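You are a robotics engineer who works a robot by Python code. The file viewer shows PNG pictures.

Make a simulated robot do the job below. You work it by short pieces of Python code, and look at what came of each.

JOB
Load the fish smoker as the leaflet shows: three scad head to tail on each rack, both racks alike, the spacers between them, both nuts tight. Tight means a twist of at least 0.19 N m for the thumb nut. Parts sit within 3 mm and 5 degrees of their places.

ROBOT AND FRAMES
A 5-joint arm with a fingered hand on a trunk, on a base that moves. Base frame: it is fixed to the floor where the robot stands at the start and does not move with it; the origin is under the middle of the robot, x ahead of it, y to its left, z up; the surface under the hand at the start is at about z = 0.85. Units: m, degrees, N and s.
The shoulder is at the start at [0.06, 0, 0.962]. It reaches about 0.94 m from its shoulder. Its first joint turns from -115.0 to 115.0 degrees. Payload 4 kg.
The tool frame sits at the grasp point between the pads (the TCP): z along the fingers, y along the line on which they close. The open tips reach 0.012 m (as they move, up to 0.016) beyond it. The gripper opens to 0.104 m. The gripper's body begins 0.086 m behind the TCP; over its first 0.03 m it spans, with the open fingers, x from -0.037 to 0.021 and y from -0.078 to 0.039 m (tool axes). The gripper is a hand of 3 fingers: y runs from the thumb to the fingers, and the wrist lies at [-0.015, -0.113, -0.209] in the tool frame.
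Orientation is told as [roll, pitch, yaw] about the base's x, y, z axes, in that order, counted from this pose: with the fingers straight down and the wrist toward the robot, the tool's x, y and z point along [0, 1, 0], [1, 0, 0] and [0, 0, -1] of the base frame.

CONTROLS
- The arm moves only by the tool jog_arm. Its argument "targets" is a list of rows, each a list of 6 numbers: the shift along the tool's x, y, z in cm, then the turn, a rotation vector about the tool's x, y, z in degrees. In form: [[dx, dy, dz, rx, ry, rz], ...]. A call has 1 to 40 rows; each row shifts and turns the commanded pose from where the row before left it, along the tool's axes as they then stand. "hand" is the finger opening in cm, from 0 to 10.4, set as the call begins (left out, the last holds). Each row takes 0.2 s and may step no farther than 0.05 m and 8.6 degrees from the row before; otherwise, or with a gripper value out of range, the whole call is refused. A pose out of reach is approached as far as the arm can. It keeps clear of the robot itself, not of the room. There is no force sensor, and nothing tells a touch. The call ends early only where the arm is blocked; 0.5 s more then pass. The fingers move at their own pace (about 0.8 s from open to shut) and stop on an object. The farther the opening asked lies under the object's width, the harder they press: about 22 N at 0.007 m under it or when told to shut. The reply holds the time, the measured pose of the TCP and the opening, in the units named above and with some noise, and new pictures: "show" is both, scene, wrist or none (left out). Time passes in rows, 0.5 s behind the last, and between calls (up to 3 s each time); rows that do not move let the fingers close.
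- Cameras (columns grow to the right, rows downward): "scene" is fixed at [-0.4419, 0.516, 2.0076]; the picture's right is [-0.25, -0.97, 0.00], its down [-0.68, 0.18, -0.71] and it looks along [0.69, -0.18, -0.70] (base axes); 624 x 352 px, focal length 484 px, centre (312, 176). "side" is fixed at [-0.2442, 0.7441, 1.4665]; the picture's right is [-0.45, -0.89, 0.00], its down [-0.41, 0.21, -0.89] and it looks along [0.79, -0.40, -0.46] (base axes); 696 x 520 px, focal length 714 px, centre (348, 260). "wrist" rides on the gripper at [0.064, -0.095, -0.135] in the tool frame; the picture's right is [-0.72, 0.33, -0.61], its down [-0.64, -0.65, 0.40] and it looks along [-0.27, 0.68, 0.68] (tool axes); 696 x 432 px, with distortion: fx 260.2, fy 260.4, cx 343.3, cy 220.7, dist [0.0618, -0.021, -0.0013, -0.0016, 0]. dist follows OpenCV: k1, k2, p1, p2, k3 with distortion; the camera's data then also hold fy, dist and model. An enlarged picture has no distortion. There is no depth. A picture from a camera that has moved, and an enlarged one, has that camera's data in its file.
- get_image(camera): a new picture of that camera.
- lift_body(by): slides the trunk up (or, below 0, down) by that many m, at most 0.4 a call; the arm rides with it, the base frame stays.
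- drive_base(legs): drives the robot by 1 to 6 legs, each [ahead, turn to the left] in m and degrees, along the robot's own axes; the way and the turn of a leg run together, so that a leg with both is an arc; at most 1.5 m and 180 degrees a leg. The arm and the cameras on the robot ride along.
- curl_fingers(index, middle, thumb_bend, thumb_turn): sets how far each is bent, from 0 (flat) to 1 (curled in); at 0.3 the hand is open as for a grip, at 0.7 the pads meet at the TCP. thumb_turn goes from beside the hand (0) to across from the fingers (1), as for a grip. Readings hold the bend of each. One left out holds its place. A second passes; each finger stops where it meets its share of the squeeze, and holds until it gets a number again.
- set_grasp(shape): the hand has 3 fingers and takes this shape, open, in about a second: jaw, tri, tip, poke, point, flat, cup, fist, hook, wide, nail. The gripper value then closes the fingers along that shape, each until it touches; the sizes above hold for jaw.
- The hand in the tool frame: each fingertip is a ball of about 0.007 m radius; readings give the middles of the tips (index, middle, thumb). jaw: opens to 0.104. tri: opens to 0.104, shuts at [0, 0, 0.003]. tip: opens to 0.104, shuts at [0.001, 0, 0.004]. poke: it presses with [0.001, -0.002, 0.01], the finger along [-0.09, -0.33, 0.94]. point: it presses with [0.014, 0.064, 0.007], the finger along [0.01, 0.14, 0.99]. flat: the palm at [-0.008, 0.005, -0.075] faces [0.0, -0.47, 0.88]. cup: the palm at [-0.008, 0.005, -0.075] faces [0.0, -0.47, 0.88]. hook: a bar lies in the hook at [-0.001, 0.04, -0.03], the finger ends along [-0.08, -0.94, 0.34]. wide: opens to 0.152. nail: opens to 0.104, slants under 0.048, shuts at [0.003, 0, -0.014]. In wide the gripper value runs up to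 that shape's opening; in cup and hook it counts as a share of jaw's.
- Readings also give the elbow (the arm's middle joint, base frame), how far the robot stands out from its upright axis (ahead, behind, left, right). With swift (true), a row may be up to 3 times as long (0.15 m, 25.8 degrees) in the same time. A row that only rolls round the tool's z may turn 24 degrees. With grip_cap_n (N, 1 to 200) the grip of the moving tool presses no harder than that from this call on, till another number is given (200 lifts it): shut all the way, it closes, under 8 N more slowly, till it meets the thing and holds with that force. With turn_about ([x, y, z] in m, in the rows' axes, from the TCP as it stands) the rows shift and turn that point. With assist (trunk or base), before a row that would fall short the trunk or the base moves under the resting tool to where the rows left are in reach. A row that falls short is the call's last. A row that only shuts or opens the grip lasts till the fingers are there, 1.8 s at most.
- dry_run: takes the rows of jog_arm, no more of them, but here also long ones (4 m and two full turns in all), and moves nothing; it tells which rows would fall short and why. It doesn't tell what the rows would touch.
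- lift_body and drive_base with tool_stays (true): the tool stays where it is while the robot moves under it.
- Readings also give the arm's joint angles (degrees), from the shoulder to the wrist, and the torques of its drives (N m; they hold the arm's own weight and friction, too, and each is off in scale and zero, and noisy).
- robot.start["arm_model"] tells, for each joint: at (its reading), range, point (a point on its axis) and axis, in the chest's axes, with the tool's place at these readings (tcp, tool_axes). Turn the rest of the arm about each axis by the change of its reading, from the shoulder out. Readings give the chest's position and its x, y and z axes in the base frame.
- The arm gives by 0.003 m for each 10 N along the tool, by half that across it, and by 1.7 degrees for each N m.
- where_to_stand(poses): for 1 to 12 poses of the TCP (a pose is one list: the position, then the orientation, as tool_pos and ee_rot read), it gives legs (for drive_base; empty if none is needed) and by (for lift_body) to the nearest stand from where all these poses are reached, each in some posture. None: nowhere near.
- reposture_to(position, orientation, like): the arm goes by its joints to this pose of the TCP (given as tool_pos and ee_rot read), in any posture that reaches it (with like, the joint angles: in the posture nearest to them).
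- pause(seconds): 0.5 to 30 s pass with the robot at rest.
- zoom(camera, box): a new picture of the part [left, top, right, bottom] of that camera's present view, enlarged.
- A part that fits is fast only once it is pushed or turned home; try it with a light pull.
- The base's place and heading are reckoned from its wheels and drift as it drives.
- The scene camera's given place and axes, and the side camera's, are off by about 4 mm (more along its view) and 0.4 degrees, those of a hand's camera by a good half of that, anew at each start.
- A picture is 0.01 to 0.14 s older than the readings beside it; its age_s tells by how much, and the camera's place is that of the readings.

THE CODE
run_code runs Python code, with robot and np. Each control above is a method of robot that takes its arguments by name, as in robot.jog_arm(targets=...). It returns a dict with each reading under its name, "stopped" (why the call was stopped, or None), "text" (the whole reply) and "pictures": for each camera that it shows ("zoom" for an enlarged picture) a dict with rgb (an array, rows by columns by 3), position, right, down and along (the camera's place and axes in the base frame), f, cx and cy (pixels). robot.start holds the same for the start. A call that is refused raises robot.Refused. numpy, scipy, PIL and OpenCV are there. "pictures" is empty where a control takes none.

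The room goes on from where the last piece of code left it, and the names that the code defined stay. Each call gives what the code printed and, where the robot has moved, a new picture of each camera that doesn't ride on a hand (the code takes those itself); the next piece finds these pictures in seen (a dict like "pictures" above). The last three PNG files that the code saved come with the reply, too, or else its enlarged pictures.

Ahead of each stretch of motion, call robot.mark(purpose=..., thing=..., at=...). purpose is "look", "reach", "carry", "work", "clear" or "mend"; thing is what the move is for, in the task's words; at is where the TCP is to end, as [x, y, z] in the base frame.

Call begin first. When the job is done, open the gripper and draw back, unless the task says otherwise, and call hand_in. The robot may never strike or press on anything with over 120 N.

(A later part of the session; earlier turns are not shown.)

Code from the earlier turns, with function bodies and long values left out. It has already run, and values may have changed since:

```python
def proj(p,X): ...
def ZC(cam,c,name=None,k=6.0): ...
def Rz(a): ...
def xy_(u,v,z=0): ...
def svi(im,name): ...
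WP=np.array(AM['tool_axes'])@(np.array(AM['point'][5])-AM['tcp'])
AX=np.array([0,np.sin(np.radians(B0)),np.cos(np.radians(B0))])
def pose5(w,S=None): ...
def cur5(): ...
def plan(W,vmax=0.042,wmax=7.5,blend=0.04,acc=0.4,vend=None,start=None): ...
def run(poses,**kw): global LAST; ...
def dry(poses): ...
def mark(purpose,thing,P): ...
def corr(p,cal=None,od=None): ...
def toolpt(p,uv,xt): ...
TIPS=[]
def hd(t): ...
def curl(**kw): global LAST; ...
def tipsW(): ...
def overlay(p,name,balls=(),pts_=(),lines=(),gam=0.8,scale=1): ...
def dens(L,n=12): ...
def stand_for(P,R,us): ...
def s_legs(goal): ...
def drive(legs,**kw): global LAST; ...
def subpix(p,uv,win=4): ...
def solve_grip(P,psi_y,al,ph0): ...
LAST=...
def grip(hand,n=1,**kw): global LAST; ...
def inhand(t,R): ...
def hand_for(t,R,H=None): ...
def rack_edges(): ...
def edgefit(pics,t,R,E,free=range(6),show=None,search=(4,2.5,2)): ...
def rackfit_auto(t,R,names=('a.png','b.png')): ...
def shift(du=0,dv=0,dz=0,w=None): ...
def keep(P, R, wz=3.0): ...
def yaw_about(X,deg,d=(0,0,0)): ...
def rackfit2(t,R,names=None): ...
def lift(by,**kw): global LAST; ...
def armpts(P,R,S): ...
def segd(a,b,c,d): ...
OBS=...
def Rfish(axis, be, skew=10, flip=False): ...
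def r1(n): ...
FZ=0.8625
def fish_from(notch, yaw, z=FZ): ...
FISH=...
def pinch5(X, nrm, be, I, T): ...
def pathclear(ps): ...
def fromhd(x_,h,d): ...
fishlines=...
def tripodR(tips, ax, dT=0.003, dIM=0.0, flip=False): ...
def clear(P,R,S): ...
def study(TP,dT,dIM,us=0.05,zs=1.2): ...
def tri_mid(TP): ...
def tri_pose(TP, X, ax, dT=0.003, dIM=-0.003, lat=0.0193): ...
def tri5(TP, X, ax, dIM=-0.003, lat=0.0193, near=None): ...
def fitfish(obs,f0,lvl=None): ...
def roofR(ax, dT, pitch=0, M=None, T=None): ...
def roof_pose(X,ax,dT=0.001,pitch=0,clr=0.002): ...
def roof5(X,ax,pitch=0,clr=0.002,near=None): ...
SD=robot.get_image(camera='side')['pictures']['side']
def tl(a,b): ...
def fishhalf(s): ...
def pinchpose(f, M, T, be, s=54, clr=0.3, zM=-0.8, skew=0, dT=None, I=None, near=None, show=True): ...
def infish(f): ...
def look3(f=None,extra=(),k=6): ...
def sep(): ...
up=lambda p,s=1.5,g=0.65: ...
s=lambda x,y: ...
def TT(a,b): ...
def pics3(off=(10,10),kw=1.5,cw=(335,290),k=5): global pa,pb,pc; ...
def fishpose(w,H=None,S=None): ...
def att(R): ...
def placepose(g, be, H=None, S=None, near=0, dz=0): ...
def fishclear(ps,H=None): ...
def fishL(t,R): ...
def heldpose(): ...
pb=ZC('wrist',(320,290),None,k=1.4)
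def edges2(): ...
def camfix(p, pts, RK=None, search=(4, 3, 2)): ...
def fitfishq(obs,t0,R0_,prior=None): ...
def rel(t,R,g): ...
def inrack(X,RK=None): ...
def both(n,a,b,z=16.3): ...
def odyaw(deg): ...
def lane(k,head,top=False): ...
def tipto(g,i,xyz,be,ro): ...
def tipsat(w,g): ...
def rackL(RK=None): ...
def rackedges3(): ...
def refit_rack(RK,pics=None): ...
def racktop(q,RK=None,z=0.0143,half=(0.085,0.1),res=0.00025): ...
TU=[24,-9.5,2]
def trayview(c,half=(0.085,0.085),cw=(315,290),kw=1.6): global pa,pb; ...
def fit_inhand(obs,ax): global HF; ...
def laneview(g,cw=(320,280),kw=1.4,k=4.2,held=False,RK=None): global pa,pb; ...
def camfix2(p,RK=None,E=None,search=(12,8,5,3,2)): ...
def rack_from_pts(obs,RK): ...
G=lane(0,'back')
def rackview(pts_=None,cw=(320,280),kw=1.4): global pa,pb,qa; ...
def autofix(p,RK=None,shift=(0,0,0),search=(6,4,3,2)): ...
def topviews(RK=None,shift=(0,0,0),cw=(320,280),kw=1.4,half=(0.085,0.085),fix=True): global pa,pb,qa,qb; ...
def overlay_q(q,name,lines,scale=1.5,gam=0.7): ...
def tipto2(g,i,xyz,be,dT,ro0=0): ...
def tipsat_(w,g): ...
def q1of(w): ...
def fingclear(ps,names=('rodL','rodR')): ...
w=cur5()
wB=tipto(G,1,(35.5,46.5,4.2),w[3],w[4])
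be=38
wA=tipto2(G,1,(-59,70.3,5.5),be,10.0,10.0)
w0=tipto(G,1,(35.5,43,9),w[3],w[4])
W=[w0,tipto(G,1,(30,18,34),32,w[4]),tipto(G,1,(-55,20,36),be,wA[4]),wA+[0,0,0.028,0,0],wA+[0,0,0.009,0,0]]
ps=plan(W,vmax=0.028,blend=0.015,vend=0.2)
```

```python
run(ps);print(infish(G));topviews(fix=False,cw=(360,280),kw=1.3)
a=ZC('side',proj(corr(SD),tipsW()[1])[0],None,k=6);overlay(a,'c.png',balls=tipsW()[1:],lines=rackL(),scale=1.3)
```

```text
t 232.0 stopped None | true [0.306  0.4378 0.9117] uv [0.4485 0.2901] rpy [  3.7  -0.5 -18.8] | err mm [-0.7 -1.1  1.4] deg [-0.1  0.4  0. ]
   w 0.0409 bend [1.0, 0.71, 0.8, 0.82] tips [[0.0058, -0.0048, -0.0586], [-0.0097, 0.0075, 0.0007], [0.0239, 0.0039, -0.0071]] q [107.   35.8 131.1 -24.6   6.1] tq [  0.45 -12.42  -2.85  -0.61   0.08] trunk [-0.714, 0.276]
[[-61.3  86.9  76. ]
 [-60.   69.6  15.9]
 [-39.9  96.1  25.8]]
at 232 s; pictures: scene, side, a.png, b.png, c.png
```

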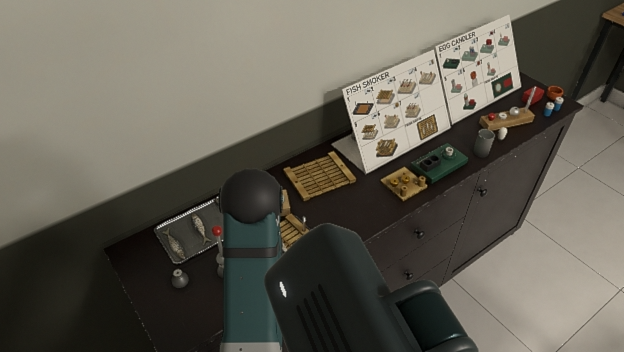

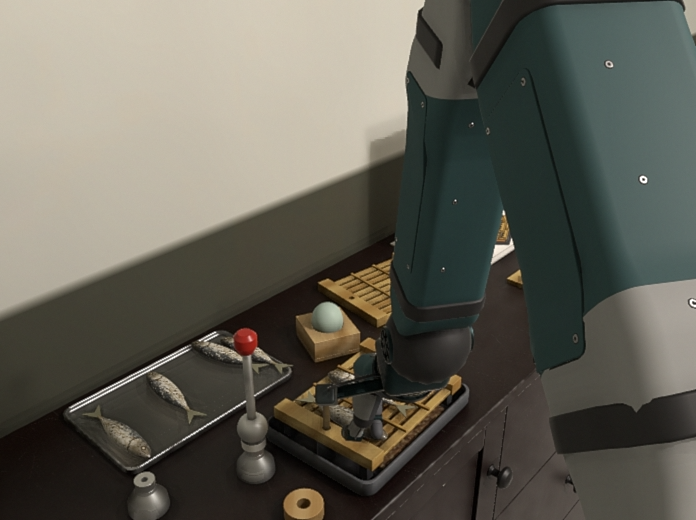

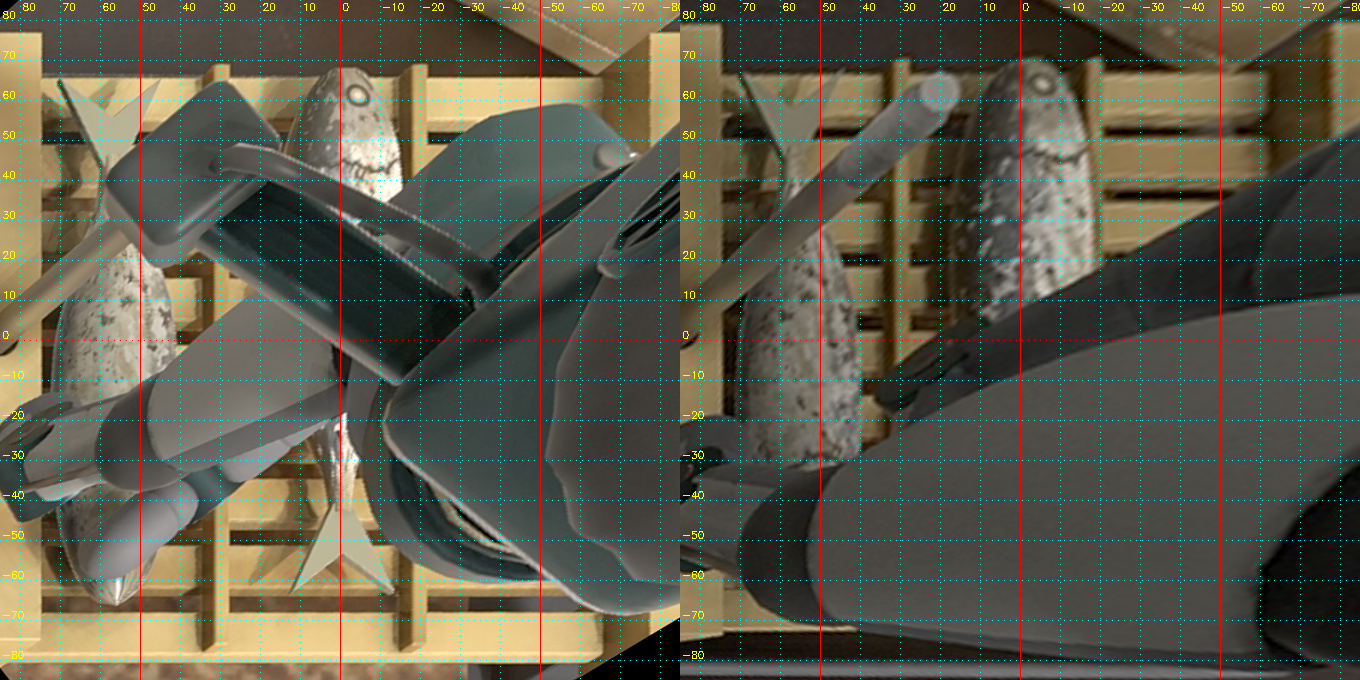

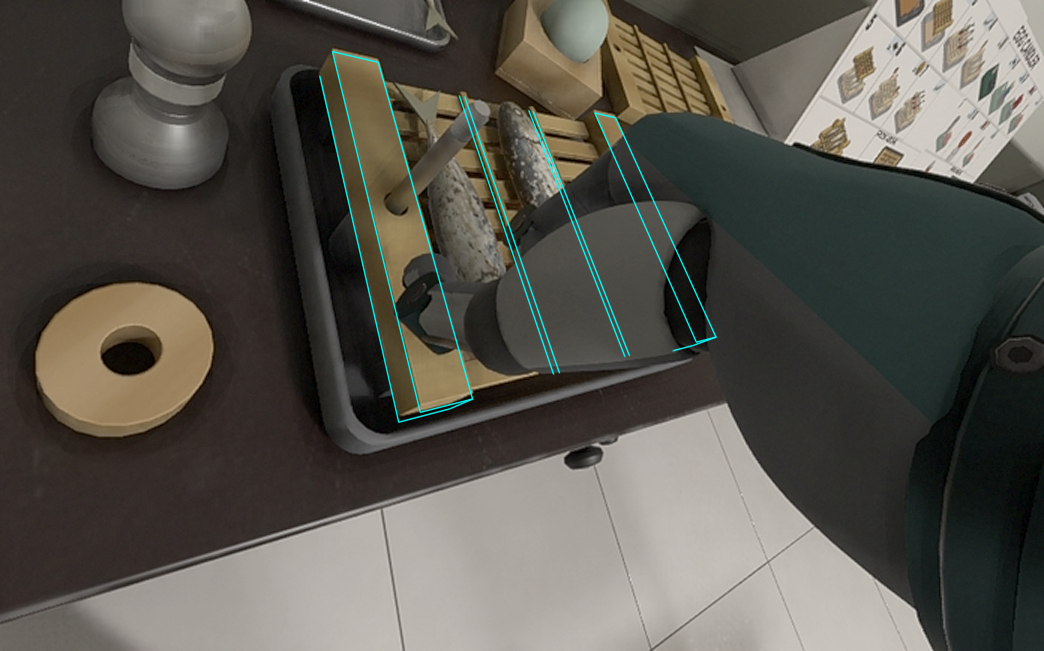

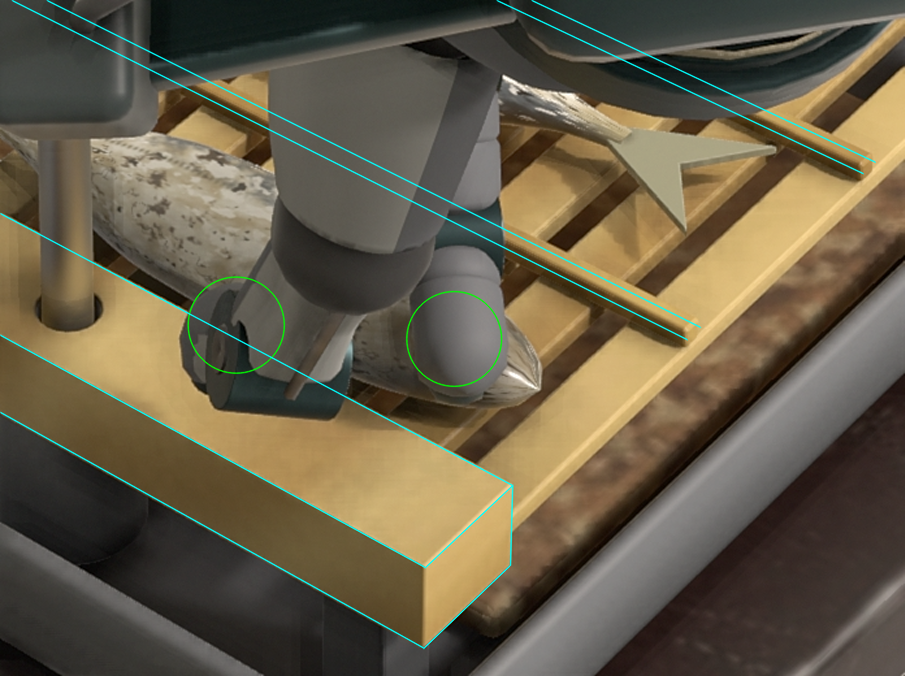

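```python
wA=tipto(G,1,(-59,70.8,4.3),be,wA[4]);wB=tipto(G,1,(-58,63.5,4.0),be,wA[4])
run(plan([wA,wB],vmax=0.0035,blend=0.001));print(infish(G));topviews(fix=False,cw=(360,240),kw=1.5)
```

```text
t 233.8 stopped None | true [0.3098 0.4332 0.8993] uv [0.4502 0.2845] rpy [  3.7  -0.7 -19.3] | err mm [-0.8  0.  -0.5] deg [-0.1  0.2  0.1]
   w 0.0409 bend [1.0, 0.71, 0.8, 0.82] tips [[0.0058, -0.0048, -0.0586], [-0.0107, 0.0076, 0.0], [0.0239, 0.0039, -0.0071]] q [107.6  38.1 129.6 -25.6   6.1] tq [  0.73 -12.05  -2.52  -0.35   0.04] trunk [-0.714, 0.276]
[[-60.   81.3  63.6]
 [-59.4  63.1   4.2]
 [-38.4  90.2  13.5]]
at 234 s; pictures: scene, side, a.png, b.png
```

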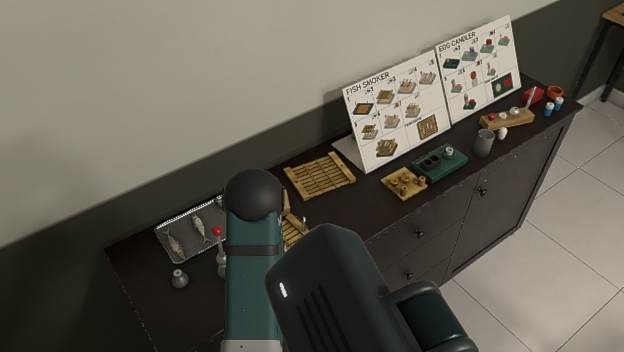

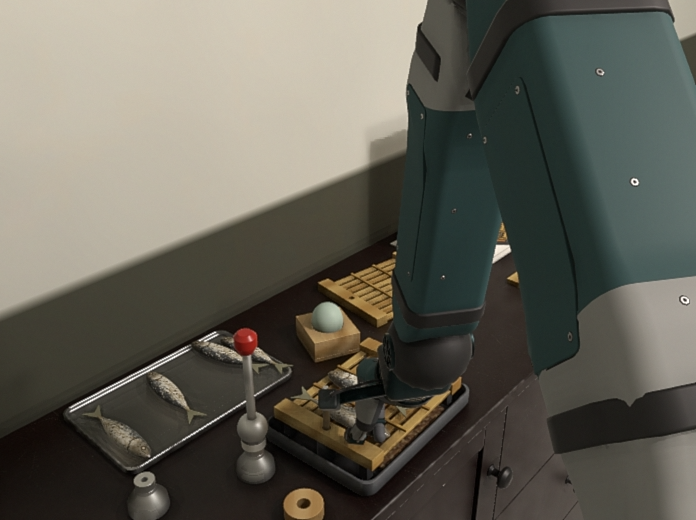

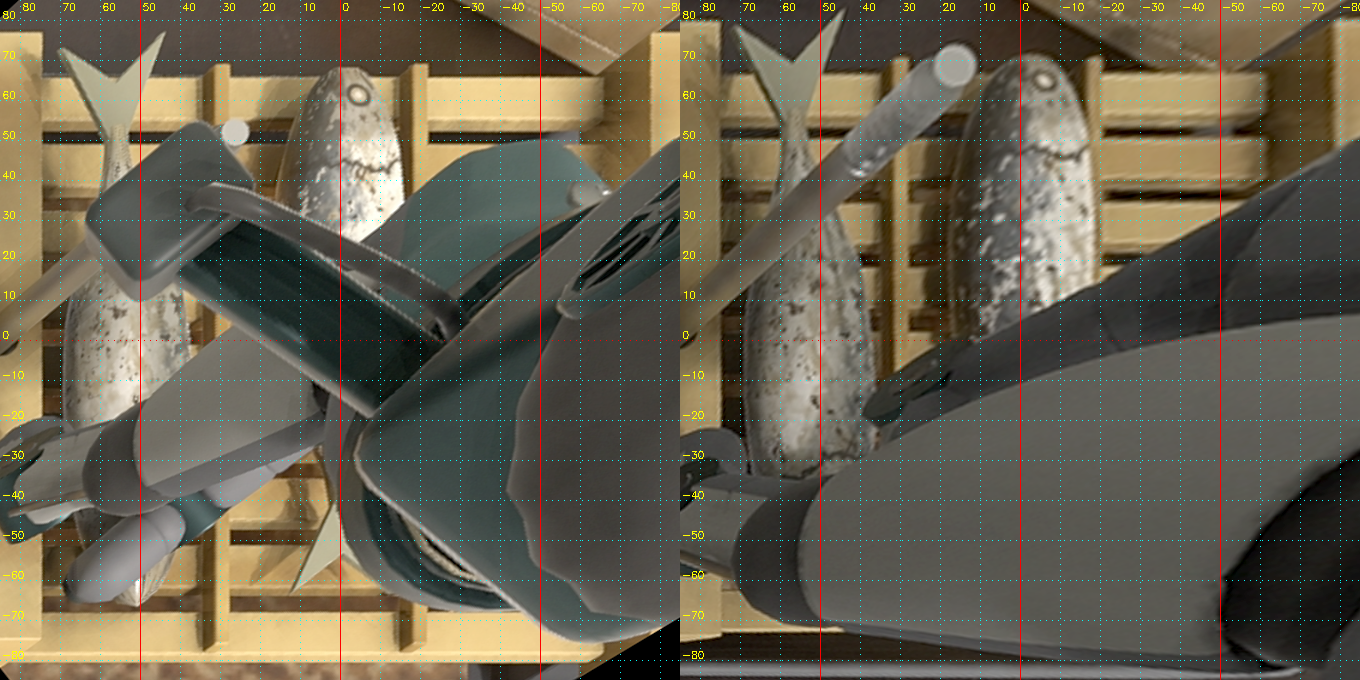

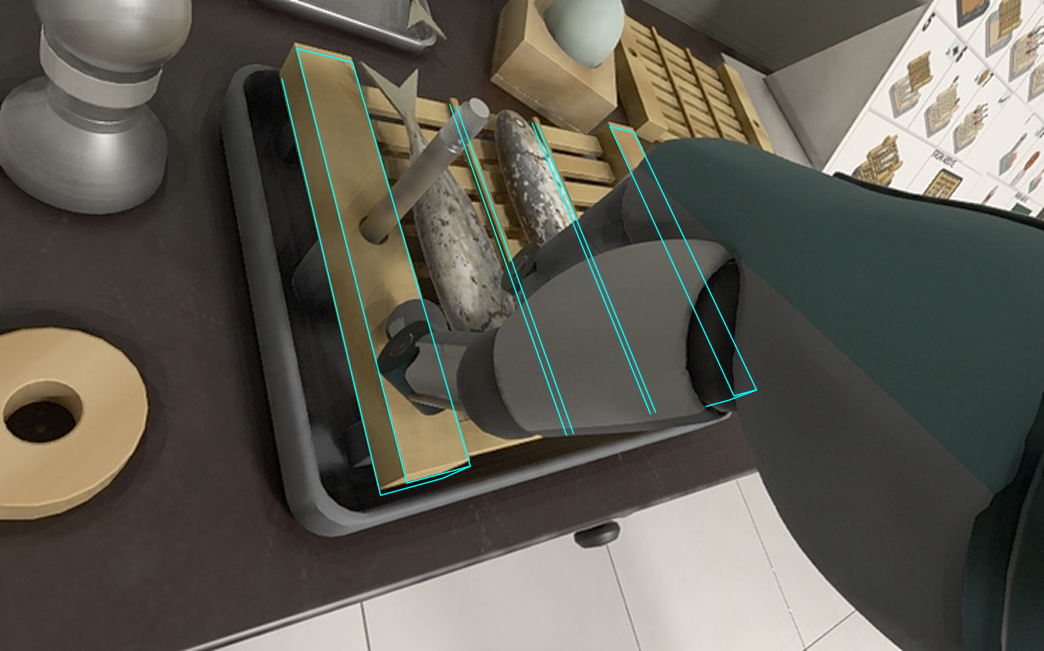

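```python
w=cur5();w0=tipto(G,1,(-60,66.5,9),w[3],w[4]);w1=tipto(G,1,(-66,84,27),38,w[4])
run(plan([w0,w1],vmax=0.01,blend=0.004))
curl(middle=0.585,thumb_bend=0.68,thumb_turn=0.765);print(infish(G));topviews(fix=False,cw=(360,240),kw=1.5)
```

```text
t 235.5 stopped None | true [0.2943 0.4492 0.9234] uv [0.4419 0.3051] rpy [  3.7  -0.7 -18. ] | err mm [-0.4 -0.2  1.3] deg [-0.1  0.2 -0.1]
   w 0.0409 bend [1.0, 0.71, 0.8, 0.82] tips [[0.0058, -0.0048, -0.0586], [-0.0092, 0.0082, 0.0016], [0.0239, 0.0039, -0.0071]] q [106.   32.7 134.1 -24.7   6.3] tq [  0.52 -12.3   -2.74  -0.5    0.11] trunk [-0.714, 0.276]
bend [1.0, 0.58, 0.67, 0.83] w 0.0477 stopped None tips [[0.0058, -0.0048, -0.0586], [-0.011, 0.023, 0.0045], [0.028, -0.0122, 0.0]]
   x,h,d [[5.8, 31.4, -49.7], [-11.0, 15.7, 17.4], [28.0, -9.7, -7.3]]
[[-67.4 102.3  87.4]
 [-54.9  73.7  23.6]
 [-54.6 126.   30.3]]
at 237 s; pictures: scene, side, a.png, b.png
```

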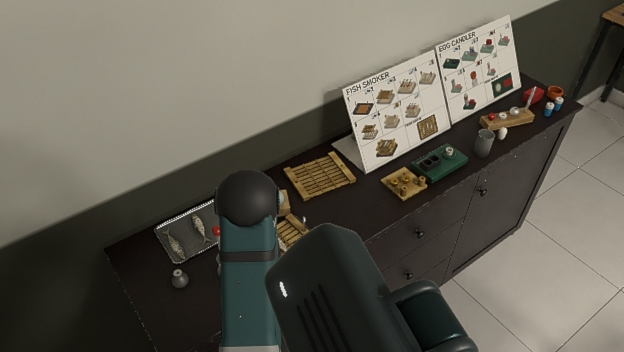

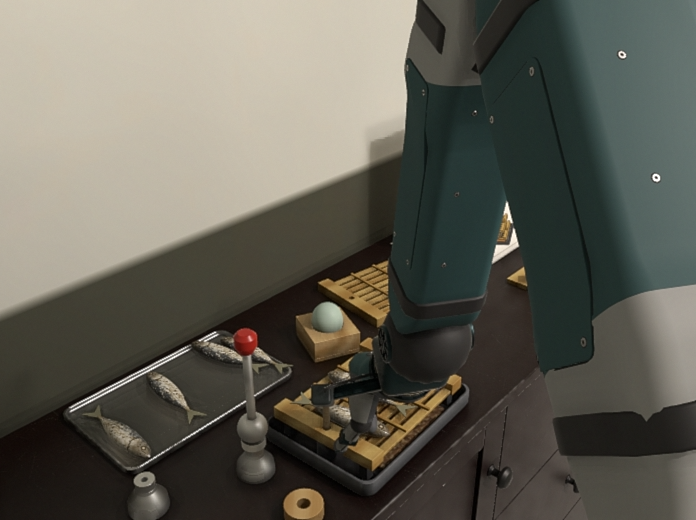

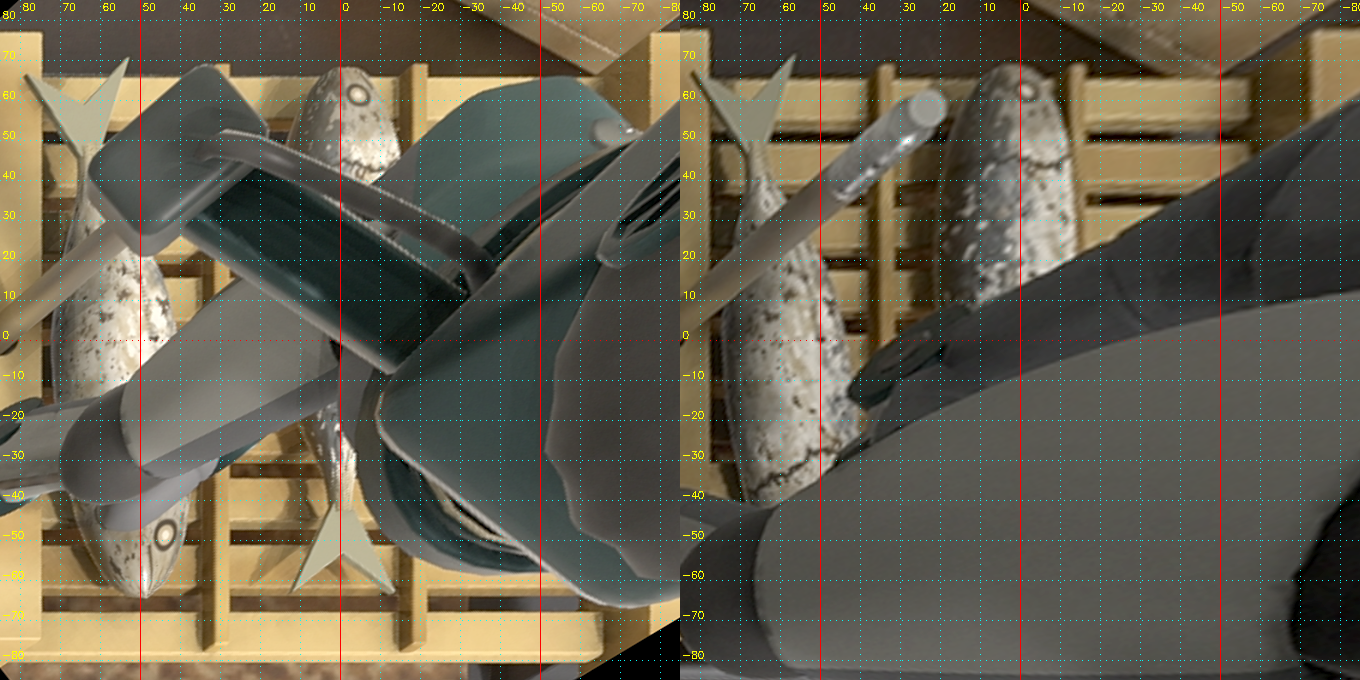

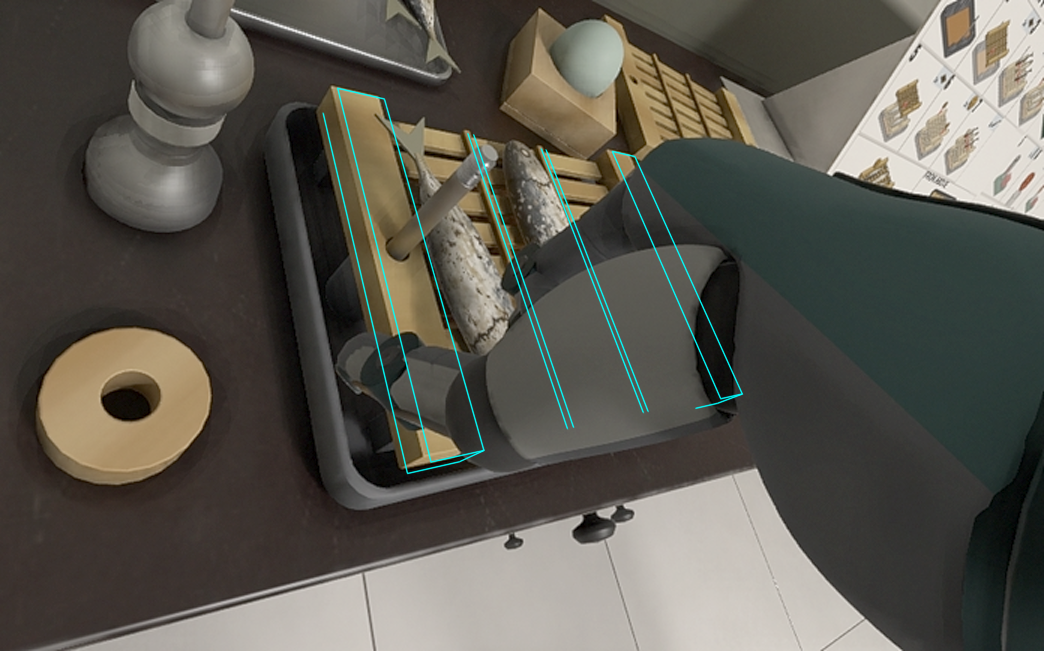

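```python
def fingclear(ps,names=('rodL','rodR')):
    t=np.array(LAST['fingertips']);T=t[2];M=t[1];b=LAST['bend'][1]
    IP=T+[-0.005,-0.0115,-0.0205];MCP=np.array([0.014+0.2*(T[0]-0.012),-0.038,-0.053])
    D=M+[0,np.interp(b,[.58,.72,.82],[.0025,.008,.0144]),np.interp(b,[.58,.72,.82],[-.0143,-.012,-.002])];PIP=np.array([-0.012,np.interp(b,[.58,.72,.82],[.039,.034,.027]),np.interp(b,[.58,.72,.82],[-.035,-.03,-.029])])
    IPIP=np.array([0.006,0.010,-0.035])
    caps={'Ttip':(T,IP,0.009),'Tprox':(IP,MCP,0.0105),'Tmcp':(MCP,np.array([0.008,-0.028,-0.092]),0.0135),'Mtip':(M,D,0.008),'Mmid':(D,PIP,0.009),'Mprox':(PIP,np.array([-0.014,0.03,-0.08]),0.011),'I':(IPIP,np.array([0.008,0.03,-0.08]),0.011),'Imid':(IPIP,np.array([0.006,-0.014,-0.046]),0.010)}
    r=sorted((min(round(float(segd(P+R@a,P+R@b_,*OBS[n][:2])-r_-OBS[n][2]),4) for P,R in ps for n in names),k) for k,(a,b_,r_) in caps.items());print('finger clearance',r[:3])
be=40;ro=cur5()[4]
wA=tipto(G,1,(-51,70.2,3.3),be,ro);wB=tipto(G,1,(-30,70.2,3.3),be,ro);wC=tipto(G,1,(-13,70.2,3.3),be,ro)
for k in (wA,wB,wC): print(tipsat(k,G).tolist(),q1of(k));fingclear([pose5(k)]);pathclear([pose5(k)])
pb2=ZC('wrist',(385,215),None,k=4);svi(up(pb2),'b.png')
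```

```text
[[-65.4, 100.2, 66.0], [-51.0, 70.2, 3.3], [-50.9, 122.6, 8.8]] 106.2
finger clearance [(0.0327, 'I'), (0.0375, 'Mprox'), (0.039, 'Imid')]
clearance (0.042, 'palm', 'rodL', 'D', 0.344, 'q6', -25) max D 0.344 q6 -25 -25
[[-45.1, 99.8, 66.0], [-30.0, 70.2, 3.3], [-31.2, 122.6, 8.8]] 104.7
finger clearance [(0.0128, 'I'), (0.0186, 'Imid'), (0.0216, 'Mprox')]
clearance (0.026, 'palm', 'rodL', 'D', 0.36, 'q6', -23) max D 0.36 q6 -23 -23
[[-28.7, 99.5, 66.0], [-13.0, 70.2, 3.3], [-15.3, 122.6, 8.8]] 103.6
finger clearance [(-0.0034, 'I'), (0.0022, 'Imid'), (0.0095, 'Mtip')]
clearance (0.016, 'palm', 'rodL', 'D', 0.374, 'q6', -21) max D 0.374 q6 -21 -21
at 237 s; pictures: b.png
```

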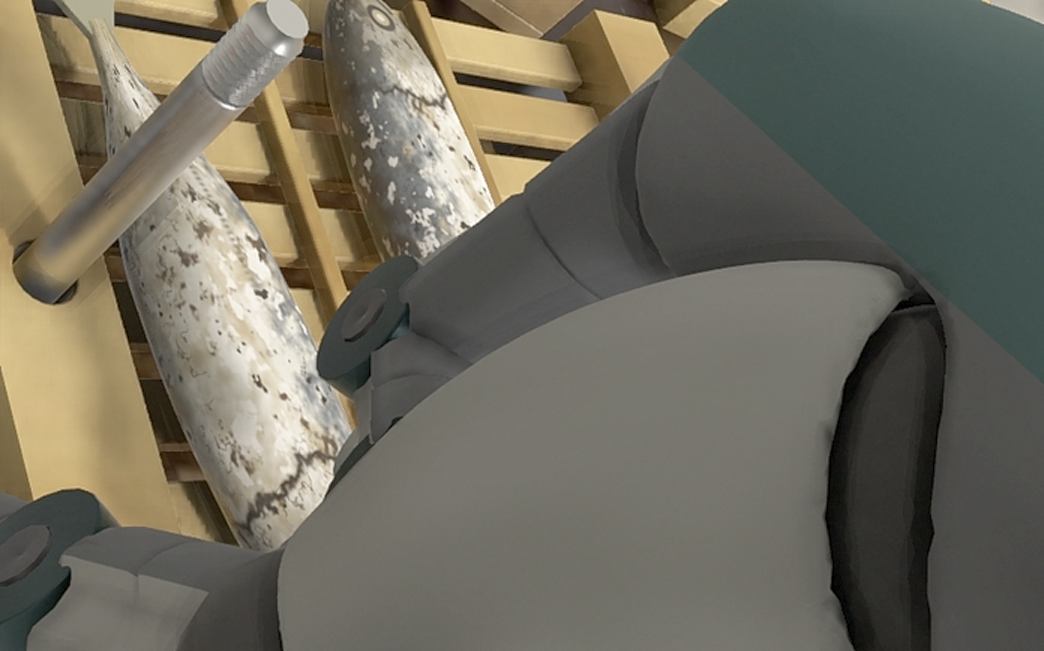

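```python
print('index PIP disc',toolpt(pb2,s(363,314),0.015)*1000,'MCP ball',toolpt(pb2,s(760,140),0.008)*1000)
for be in (40,46,50):
  for x_ in (-20,-16):
    k=tipto(G,1,(x_,70.2,3.3),be,ro);print(be,x_,tipsat(k,G)[2]);fingclear([pose5(k)])
```

```text
index PIP disc [ 15.      29.4546 -24.8779] MCP ball [  8.      29.7361 -72.3899]
40 -20 [-21.9 122.6   8.8]
finger clearance [(0.0033, 'I'), (0.0089, 'Imid'), (0.0142, 'Mmid')]
40 -16 [-18.1 122.6   8.8]
finger clearance [(-0.0005, 'I'), (0.0051, 'Imid'), (0.0115, 'Mmid')]
46 -20 [-22.2 122.8   5.4]
finger clearance [(0.0079, 'I'), (0.0127, 'Imid'), (0.0145, 'Mtip')]
46 -16 [-18.4 122.8   5.4]
finger clearance [(0.0041, 'I'), (0.0089, 'Imid'), (0.0115, 'Mtip')]
50 -20 [-22.2 122.9   3.2]
finger clearance [(0.0112, 'I'), (0.0145, 'Mtip'), (0.0148, 'Mmid')]
50 -16 [-18.5 122.9   3.2]
finger clearance [(0.0074, 'I'), (0.0114, 'Imid'), (0.0115, 'Mtip')]
at 237 s; pictures: none, as the robot has not moved
```

```python
SD=robot.get_image(camera='side')['pictures']['side'];SD['cam']='side'
f=FISH[3]
wg=pinchpose(f,[-10.5,0.7,-0.6],TU,28,s=56,clr=-0.5,zM=1.0)
w=cur5();w1=w.copy();w1[2]=0.975;w1[3]=34
W=[w1,np.r_[xy_(0.50,0.235,0.99),30,w[4]],np.r_[xy_(0.68,0.24,0.975),28,wg[4]],wg+[0,0,0.07,0,0],wg+[0,0,0.035,0,0]]
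ps=plan(W,vmax=0.04,blend=0.05);pathclear(ps);fingclear(ps);print([q1of(k) for k in W])
mark('reach','scad 3',wg)
if dry(ps): run(ps)
curl(middle=0.738,thumb_bend=0.68,thumb_turn=0.755);print(infish(f))
trayview(xy_(0.735,0.36,FZ));overlay(pb,'b.png',lines=fishlines(f),balls=tipsW()[1:],scale=1.5)
```

```text
w [ 0.5592  0.6092  0.8631 28.      0.7503] M [  9. -19.   1.] T [ 9.  17.1  0.2] skew -0.0
clearance (0.062, 'palm', 'rodL', 'D', 0.341, 'q6', -16) max D 0.638 q6 -16 33
finger clearance [(0.0288, 'Ttip'), (0.0403, 'Mprox'), (0.0412, 'Mmid')]
[106.1, 108.7, 98.9, 88.2, 88.2]
14 rows: every row is in reach
t 239.7 stopped None | true [0.5582 0.608  0.8994] uv [0.7463 0.3527] rpy [0.3 9.2 4.5] | err mm [-1.  -1.2  1.3] deg [-0.1  0.2  0.1]
   w 0.0491 bend [1.0, 0.58, 0.68, 0.82] tips [[0.0058, -0.0048, -0.0586], [-0.011, 0.023, 0.0045], [0.0292, -0.0124, 0.0004]] q [88.2 65.9 60.8 25.5  0.6] tq [ -0.24 -21.95  -6.13  -0.51   0.12] trunk [-0.714, 0.276]
bend [1.0, 0.73, 0.39, 0.79] w 0.0488 stopped None tips [[0.0058, -0.0048, -0.0586], [-0.0097, 0.0011, -0.0019], [0.0316, -0.0134, 0.0003]]
   x,h,d [[5.8, 31.4, -49.7], [-9.7, 2.0, -0.9], [31.6, -10.9, -7.8]]
[[ 16.   -5.5  95.8]
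 [  8.5 -19.1  38.8]
 [  6.4  24.7  39.2]]
at 241 s; pictures: scene, side, a.png, b.png
```

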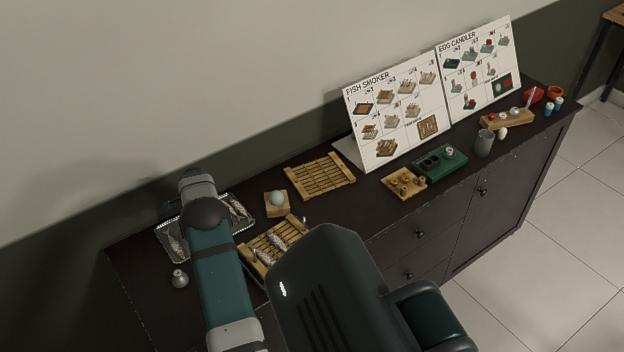

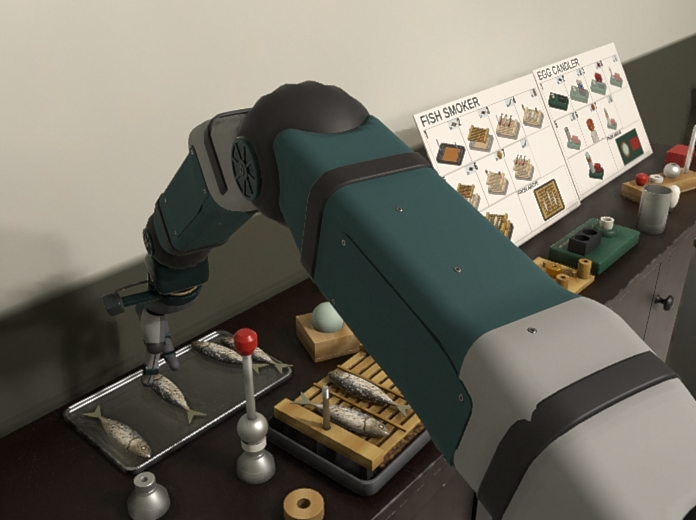

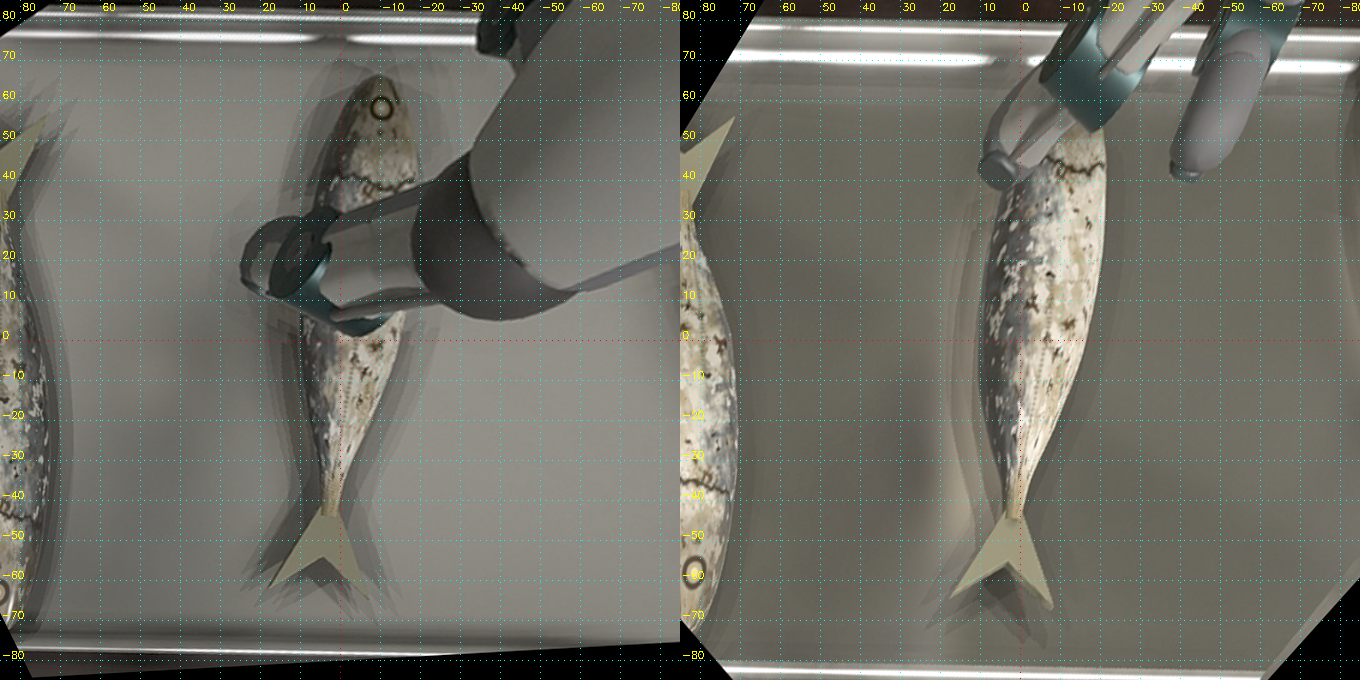

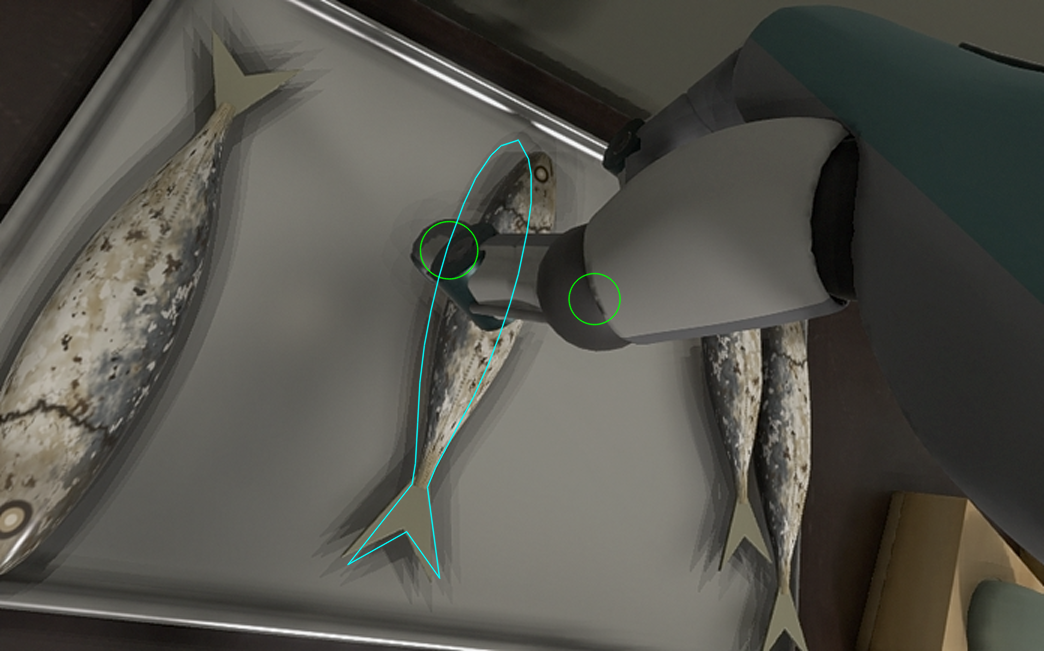

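```python
import inspect
f=fish_from((-55.5,78.3),-6.8);FISH[3]=f
pb=ZC('wrist',(315,290),None,k=1.6);pa=ZC('side',proj(corr(SD),f['c'])[0],None,k=4.5)
overlay(pa,'a.png',lines=fishlines(f),scale=1.5,balls=tipsW()[1:]);overlay(pb,'b.png',lines=fishlines(f),scale=1.5,gam=0.7)
p=robot.get_image(camera='side')['pictures']['side'];svi(up(p),'c.png')
print(WP,AX,cur5(),LAST['text'])
```

```text
[-0.0151 -0.1134 -0.2093] [0.     0.6018 0.7987] [ 0.5592  0.6092  0.8981 28.      0.7505] time_s: 241.0
tool_pos: [0.5895, 0.5809, 0.8997]
ee_rot: [0.3, 9.2, 1.7]
width: 0.0488
shape: fingers
bend: [1.0, 0.73, 0.39, 0.79]
fingertips: [[0.0058, -0.0048, -0.0586], [-0.0097, 0.0011, -0.0019], [0.0316, -0.0134, 0.0003]]
joint angles: [88.1, 65.9, 0.0, 60.9, 0.0, 25.5, 0.6]
joint torques: [0.31, -22.0, -0.03, -5.8, 0.09, -0.45, 0.09]
elbow: [0.2074, 0.5484, 1.3026]
trunk travel left (down, up): [-0.714, 0.276]
robot x, y, heading: [-0.1188, 0.4785, 90.6]
stands out: [0.286, 0.286, 0.326, 0.766]
chest position: [-0.1209, 0.4791, 1.2014]
chest axes: [[-0.0055, 1.0, 0.0], [-1.0, -0.0055, 0.0002], [0.0002, 0.0, 1.0]]
at 241 s; pictures: a.png, b.png, c.png
```

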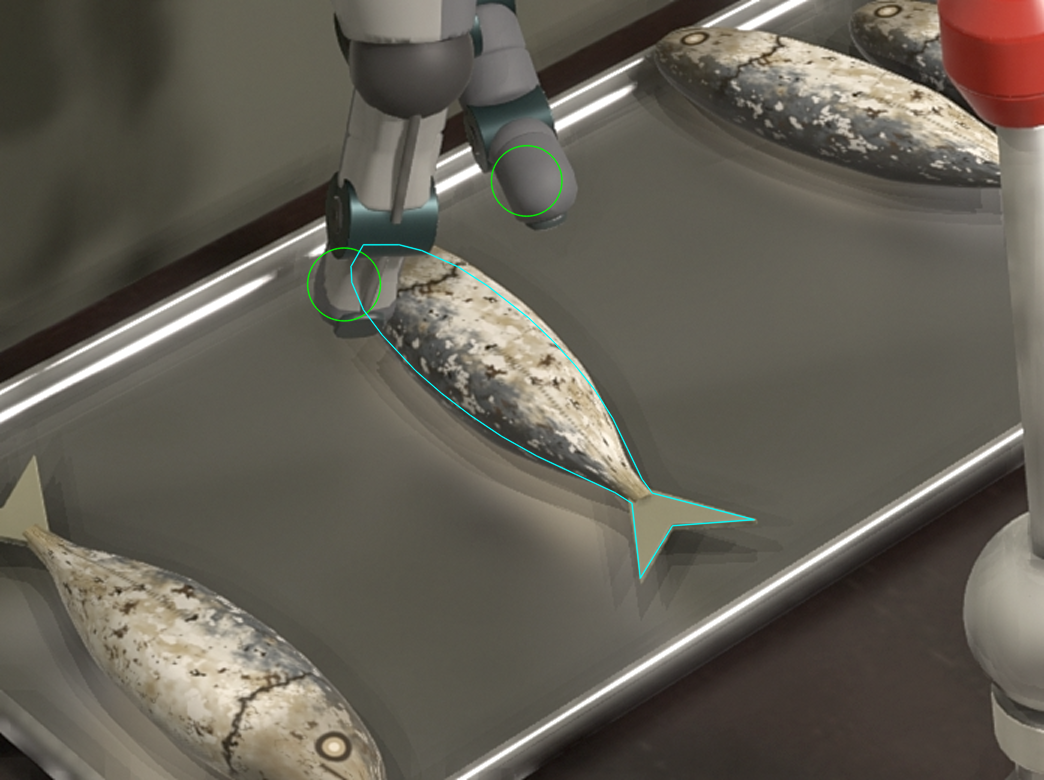

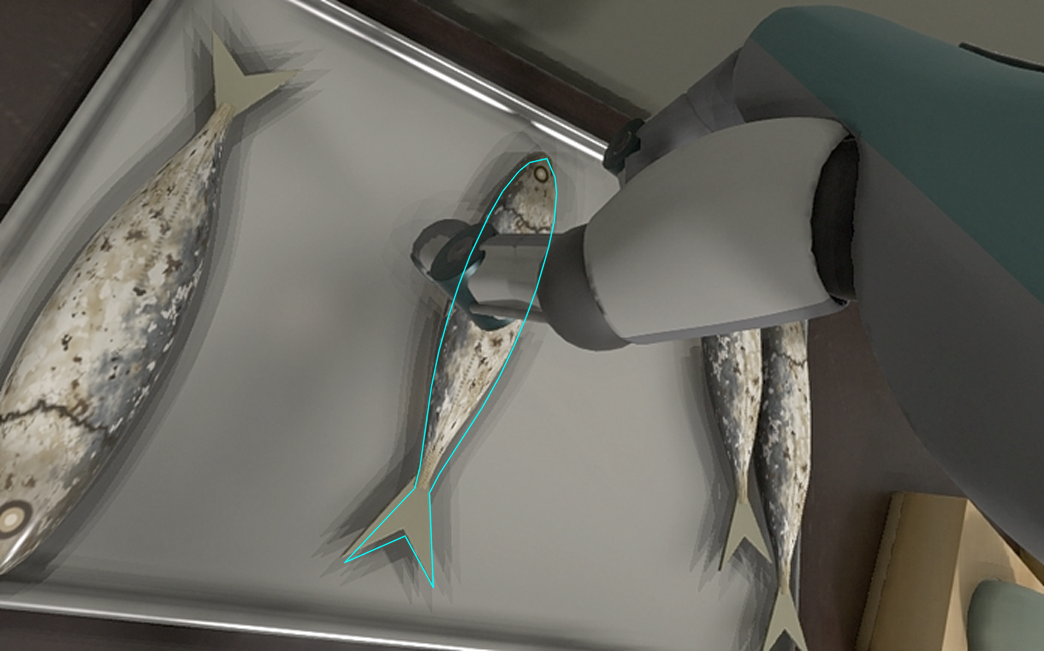

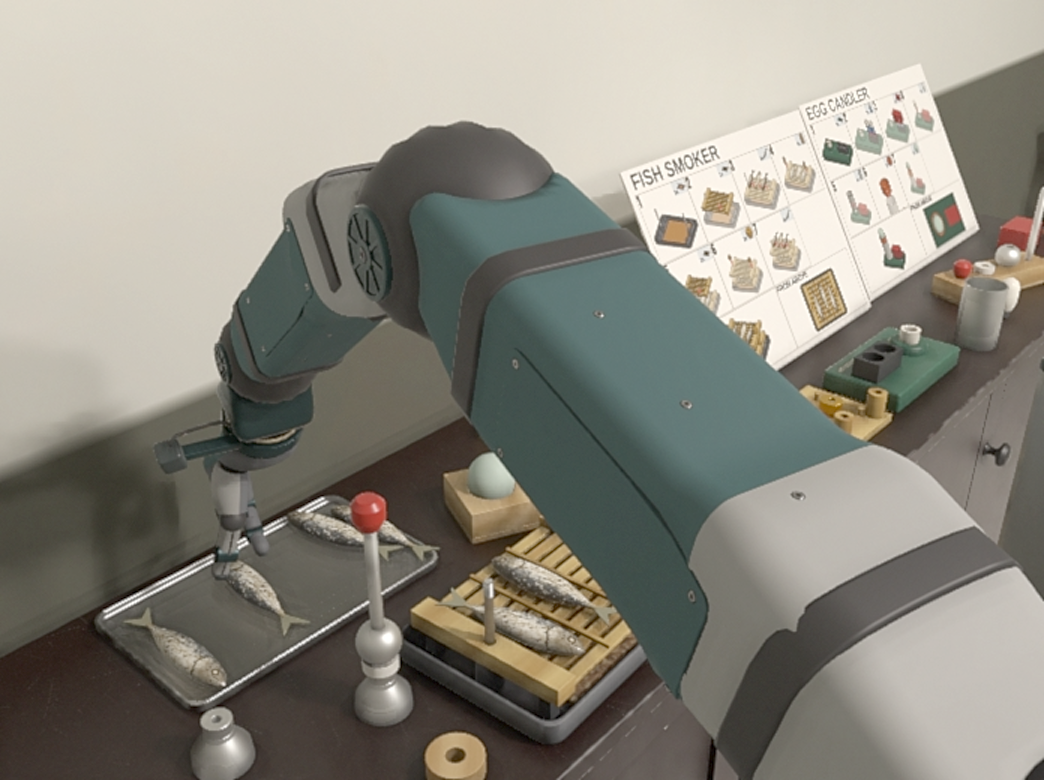

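```python
f=FISH[3];M=1000*np.array(LAST['fingertips'][1])
wg=pinchpose(f,M,TU,28,s=56,clr=-0.5,zM=1.0);print(tipsat(wg,f),q1of(wg),cur5())
print(infish(f))
ps=plan([wg+[0,0,0.014,0,0],wg],vmax=0.012,blend=0.008,vend=0.25);dry(ps);pathclear(ps)
for P,R in ps: print(((P+np.array(LAST['fingertips'])@R.T-f['c'])@Rz(f['ax'])*1000).round(1)[1:].tolist())
for t in TIPS[-25:]: print(t)
```

```text
w [ 0.5592  0.6014  0.8624 28.      7.781 ] M [  9. -19.   1.] T [ 9.  16.5  1. ] skew -0.0
[[ 15.8  -8.8  58.8]
 [  9.  -19.    1. ]
 [  7.9  24.7   3.8]] 89.2 [ 0.5592  0.6092  0.8981 28.      0.7505]
[[ 17.2   2.   95.8]
 [ 11.1 -12.3  38.8]
 [  4.5  31.   39.2]]
6 rows: every row is in reach
clearance (0.047, 'fore', 'pinhead', 'D', 0.64, 'q6', 29) max D 0.64 q6 29 31
[[11.9, -12.5, 34.5], [6.1, 31.0, 35.1]]
[[10.8, -15.1, 26.8], [6.8, 28.6, 28.3]]
[[9.3, -18.3, 16.1], [7.7, 25.4, 18.6]]
[[9.0, -19.0, 7.9], [7.9, 24.7, 10.6]]
[[9.0, -19.0, 2.8], [7.9, 24.7, 5.6]]
[[9.0, -19.0, 1.0], [7.9, 24.7, 3.8]]
('wait', [0.51, 0.75, 0.66, 0.86], [[0.0055, 0.032, 0.004], [-0.011, -0.004, -0.0063], [0.0244, -0.0105, 0.0013]])
({'thumb_bend': 0.67, 'thumb_turn': 0.74}, [0.51, 0.77, 0.66, 0.77], [[0.0055, 0.032, 0.004], [-0.0095, -0.0058, -0.0084], [0.0365, -0.0179, 0.0003]])
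({'index': 0.82, 'middle': 0.72}, [0.68, 0.73, 0.66, 0.78], [[0.0071, 0.0137, 0.0008], [-0.0107, 0.0023, -0.0011], [0.034, -0.0134, 0.0001]])
('wait', [0.74, 0.72, 0.67, 0.79], [[0.0061, 0.0012, -0.0049], [-0.0107, 0.0033, 0.0002], [0.034, -0.0134, 0.0001]])
('wait', [0.8, 0.72, 0.67, 0.78], [[0.0049, -0.0137, -0.0152], [-0.0107, 0.0033, 0.0002], [0.0352, -0.0139, -0.0001]])
({'thumb_bend': 0.712, 'thumb_turn': 0.85}, [0.82, 0.72, 0.69, 0.86], [[0.0047, -0.014, -0.0183], [-0.0104, 0.0028, 0.0013], [0.0265, -0.0081, 0.0002]])
('wait', [0.82, 0.72, 0.7, 0.87], [[0.0047, -0.014, -0.0183], [-0.011, 0.0032, 0.0001], [0.0248, -0.0086, 0.0022]])
({'index': 0.808, 'middle': 0.7, 'thumb_bend': 0.675, 'thumb_turn': 0.75}, [0.8, 0.7, 0.68, 0.87], [[0.0054, -0.0112, -0.0138], [-0.011, 0.0072, 0.0042], [0.0241, -0.0137, 0.0026]])
('wait', [0.8, 0.7, 0.68, 0.86], [[0.0054, -0.0112, -0.0138], [-0.011, 0.0072, 0.0042], [0.025, -0.0138, 0.0016]])
({'thumb_bend': 0.665, 'thumb_turn': 0.745}, [0.8, 0.7, 0.68, 0.85], [[0.0054, -0.0112, -0.0138], [-0.011, 0.0072, 0.0042], [0.0257, -0.0156, 0.0028]])
({'thumb_bend': 0.722, 'thumb_turn': 0.85}, [0.8, 0.71, 0.74, 0.88], [[0.0041, -0.0111, -0.0139], [-0.0118, 0.0045, 0.0022], [0.0245, 0.0026, -0.0025]])
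({'thumb_bend': 0.68, 'thumb_turn': 0.755}, [0.8, 0.69, 0.69, 0.82], [[0.0035, -0.0126, -0.0134], [-0.0102, 0.0065, 0.005], [0.0299, -0.0137, 0.0012]])
({'thumb_bend': 0.7, 'thumb_turn': 0.86}, [0.8, 0.7, 0.7, 0.89], [[0.0035, -0.0126, -0.0134], [-0.0119, 0.0052, 0.0037], [0.0217, -0.0101, 0.0024]])
({'thumb_bend': 0.685, 'thumb_turn': 0.775}, [0.8, 0.7, 0.68, 0.89], [[0.0035, -0.0126, -0.0134], [-0.0121, 0.0048, 0.0035], [0.0208, -0.0133, 0.0034]])
({'thumb_bend': 0.7, 'thumb_turn': 0.93}, [0.8, 0.69, 0.7, 0.92], [[0.0037, -0.011, -0.0139], [-0.0129, 0.008, 0.0047], [0.0173, -0.0102, 0.0032]])
('wait', [0.8, 0.68, 0.7, 0.92], [[0.0037, -0.011, -0.0139], [-0.0129, 0.008, 0.0047], [0.0173, -0.0089, 0.0032]])
({'thumb_bend': 0.668, 'thumb_turn': 0.875}, [0.8, 0.66, 0.67, 0.92], [[0.0035, -0.0122, -0.0138], [-0.0132, 0.0101, 0.0058], [0.0174, -0.0154, 0.0033]])
({'index': 1.0, 'middle': 0.738, 'thumb_bend': 0.68, 'thumb_turn': 0.765}, [0.87, 0.73, 0.69, 0.83], [[0.0032, -0.0179, -0.0305], [-0.0105, 0.0007, -0.0006], [0.0298, -0.0129, 0.0007]])
({'thumb_bend': 0.7, 'thumb_turn': 0.915}, [1.0, 0.71, 0.7, 0.92], [[0.0058, -0.0048, -0.0586], [-0.0099, 0.0059, 0.0001], [0.0194, -0.0114, 0.0035]])
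('wait', [1.0, 0.71, 0.7, 0.92], [[0.0058, -0.0048, -0.0586], [-0.0099, 0.0059, 0.0001], [0.0188, -0.0111, 0.0038]])
({'thumb_bend': 0.675, 'thumb_turn': 0.865}, [1.0, 0.71, 0.69, 0.88], [[0.0058, -0.0048, -0.0586], [-0.01, 0.0071, 0.0007], [0.0239, -0.016, 0.0028]])
({'thumb_bend': 0.668, 'thumb_turn': 0.795}, [1.0, 0.71, 0.66, 0.85], [[0.0058, -0.0048, -0.0586], [-0.0097, 0.0075, 0.0007], [0.0263, -0.0162, 0.0018]])
({'thumb_bend': 0.755, 'thumb_turn': 0.795}, [1.0, 0.71, 0.81, 0.83], [[0.0058, -0.0048, -0.0586], [-0.0097, 0.0075, 0.0007], [0.0251, -0.0001, -0.002]])
({'middle': 0.585, 'thumb_bend': 0.68, 'thumb_turn': 0.765}, [1.0, 0.58, 0.67, 0.83], [[0.0058, -0.0048, -0.0586], [-0.011, 0.023, 0.0045], [0.028, -0.0122, 0.0]])
({'middle': 0.738, 'thumb_bend': 0.68, 'thumb_turn': 0.755}, [1.0, 0.73, 0.39, 0.79], [[0.0058, -0.0048, -0.0586], [-0.0097, 0.0011, -0.0019], [0.0316, -0.0134, 0.0003]])
at 241 s; pictures: scene, side
```

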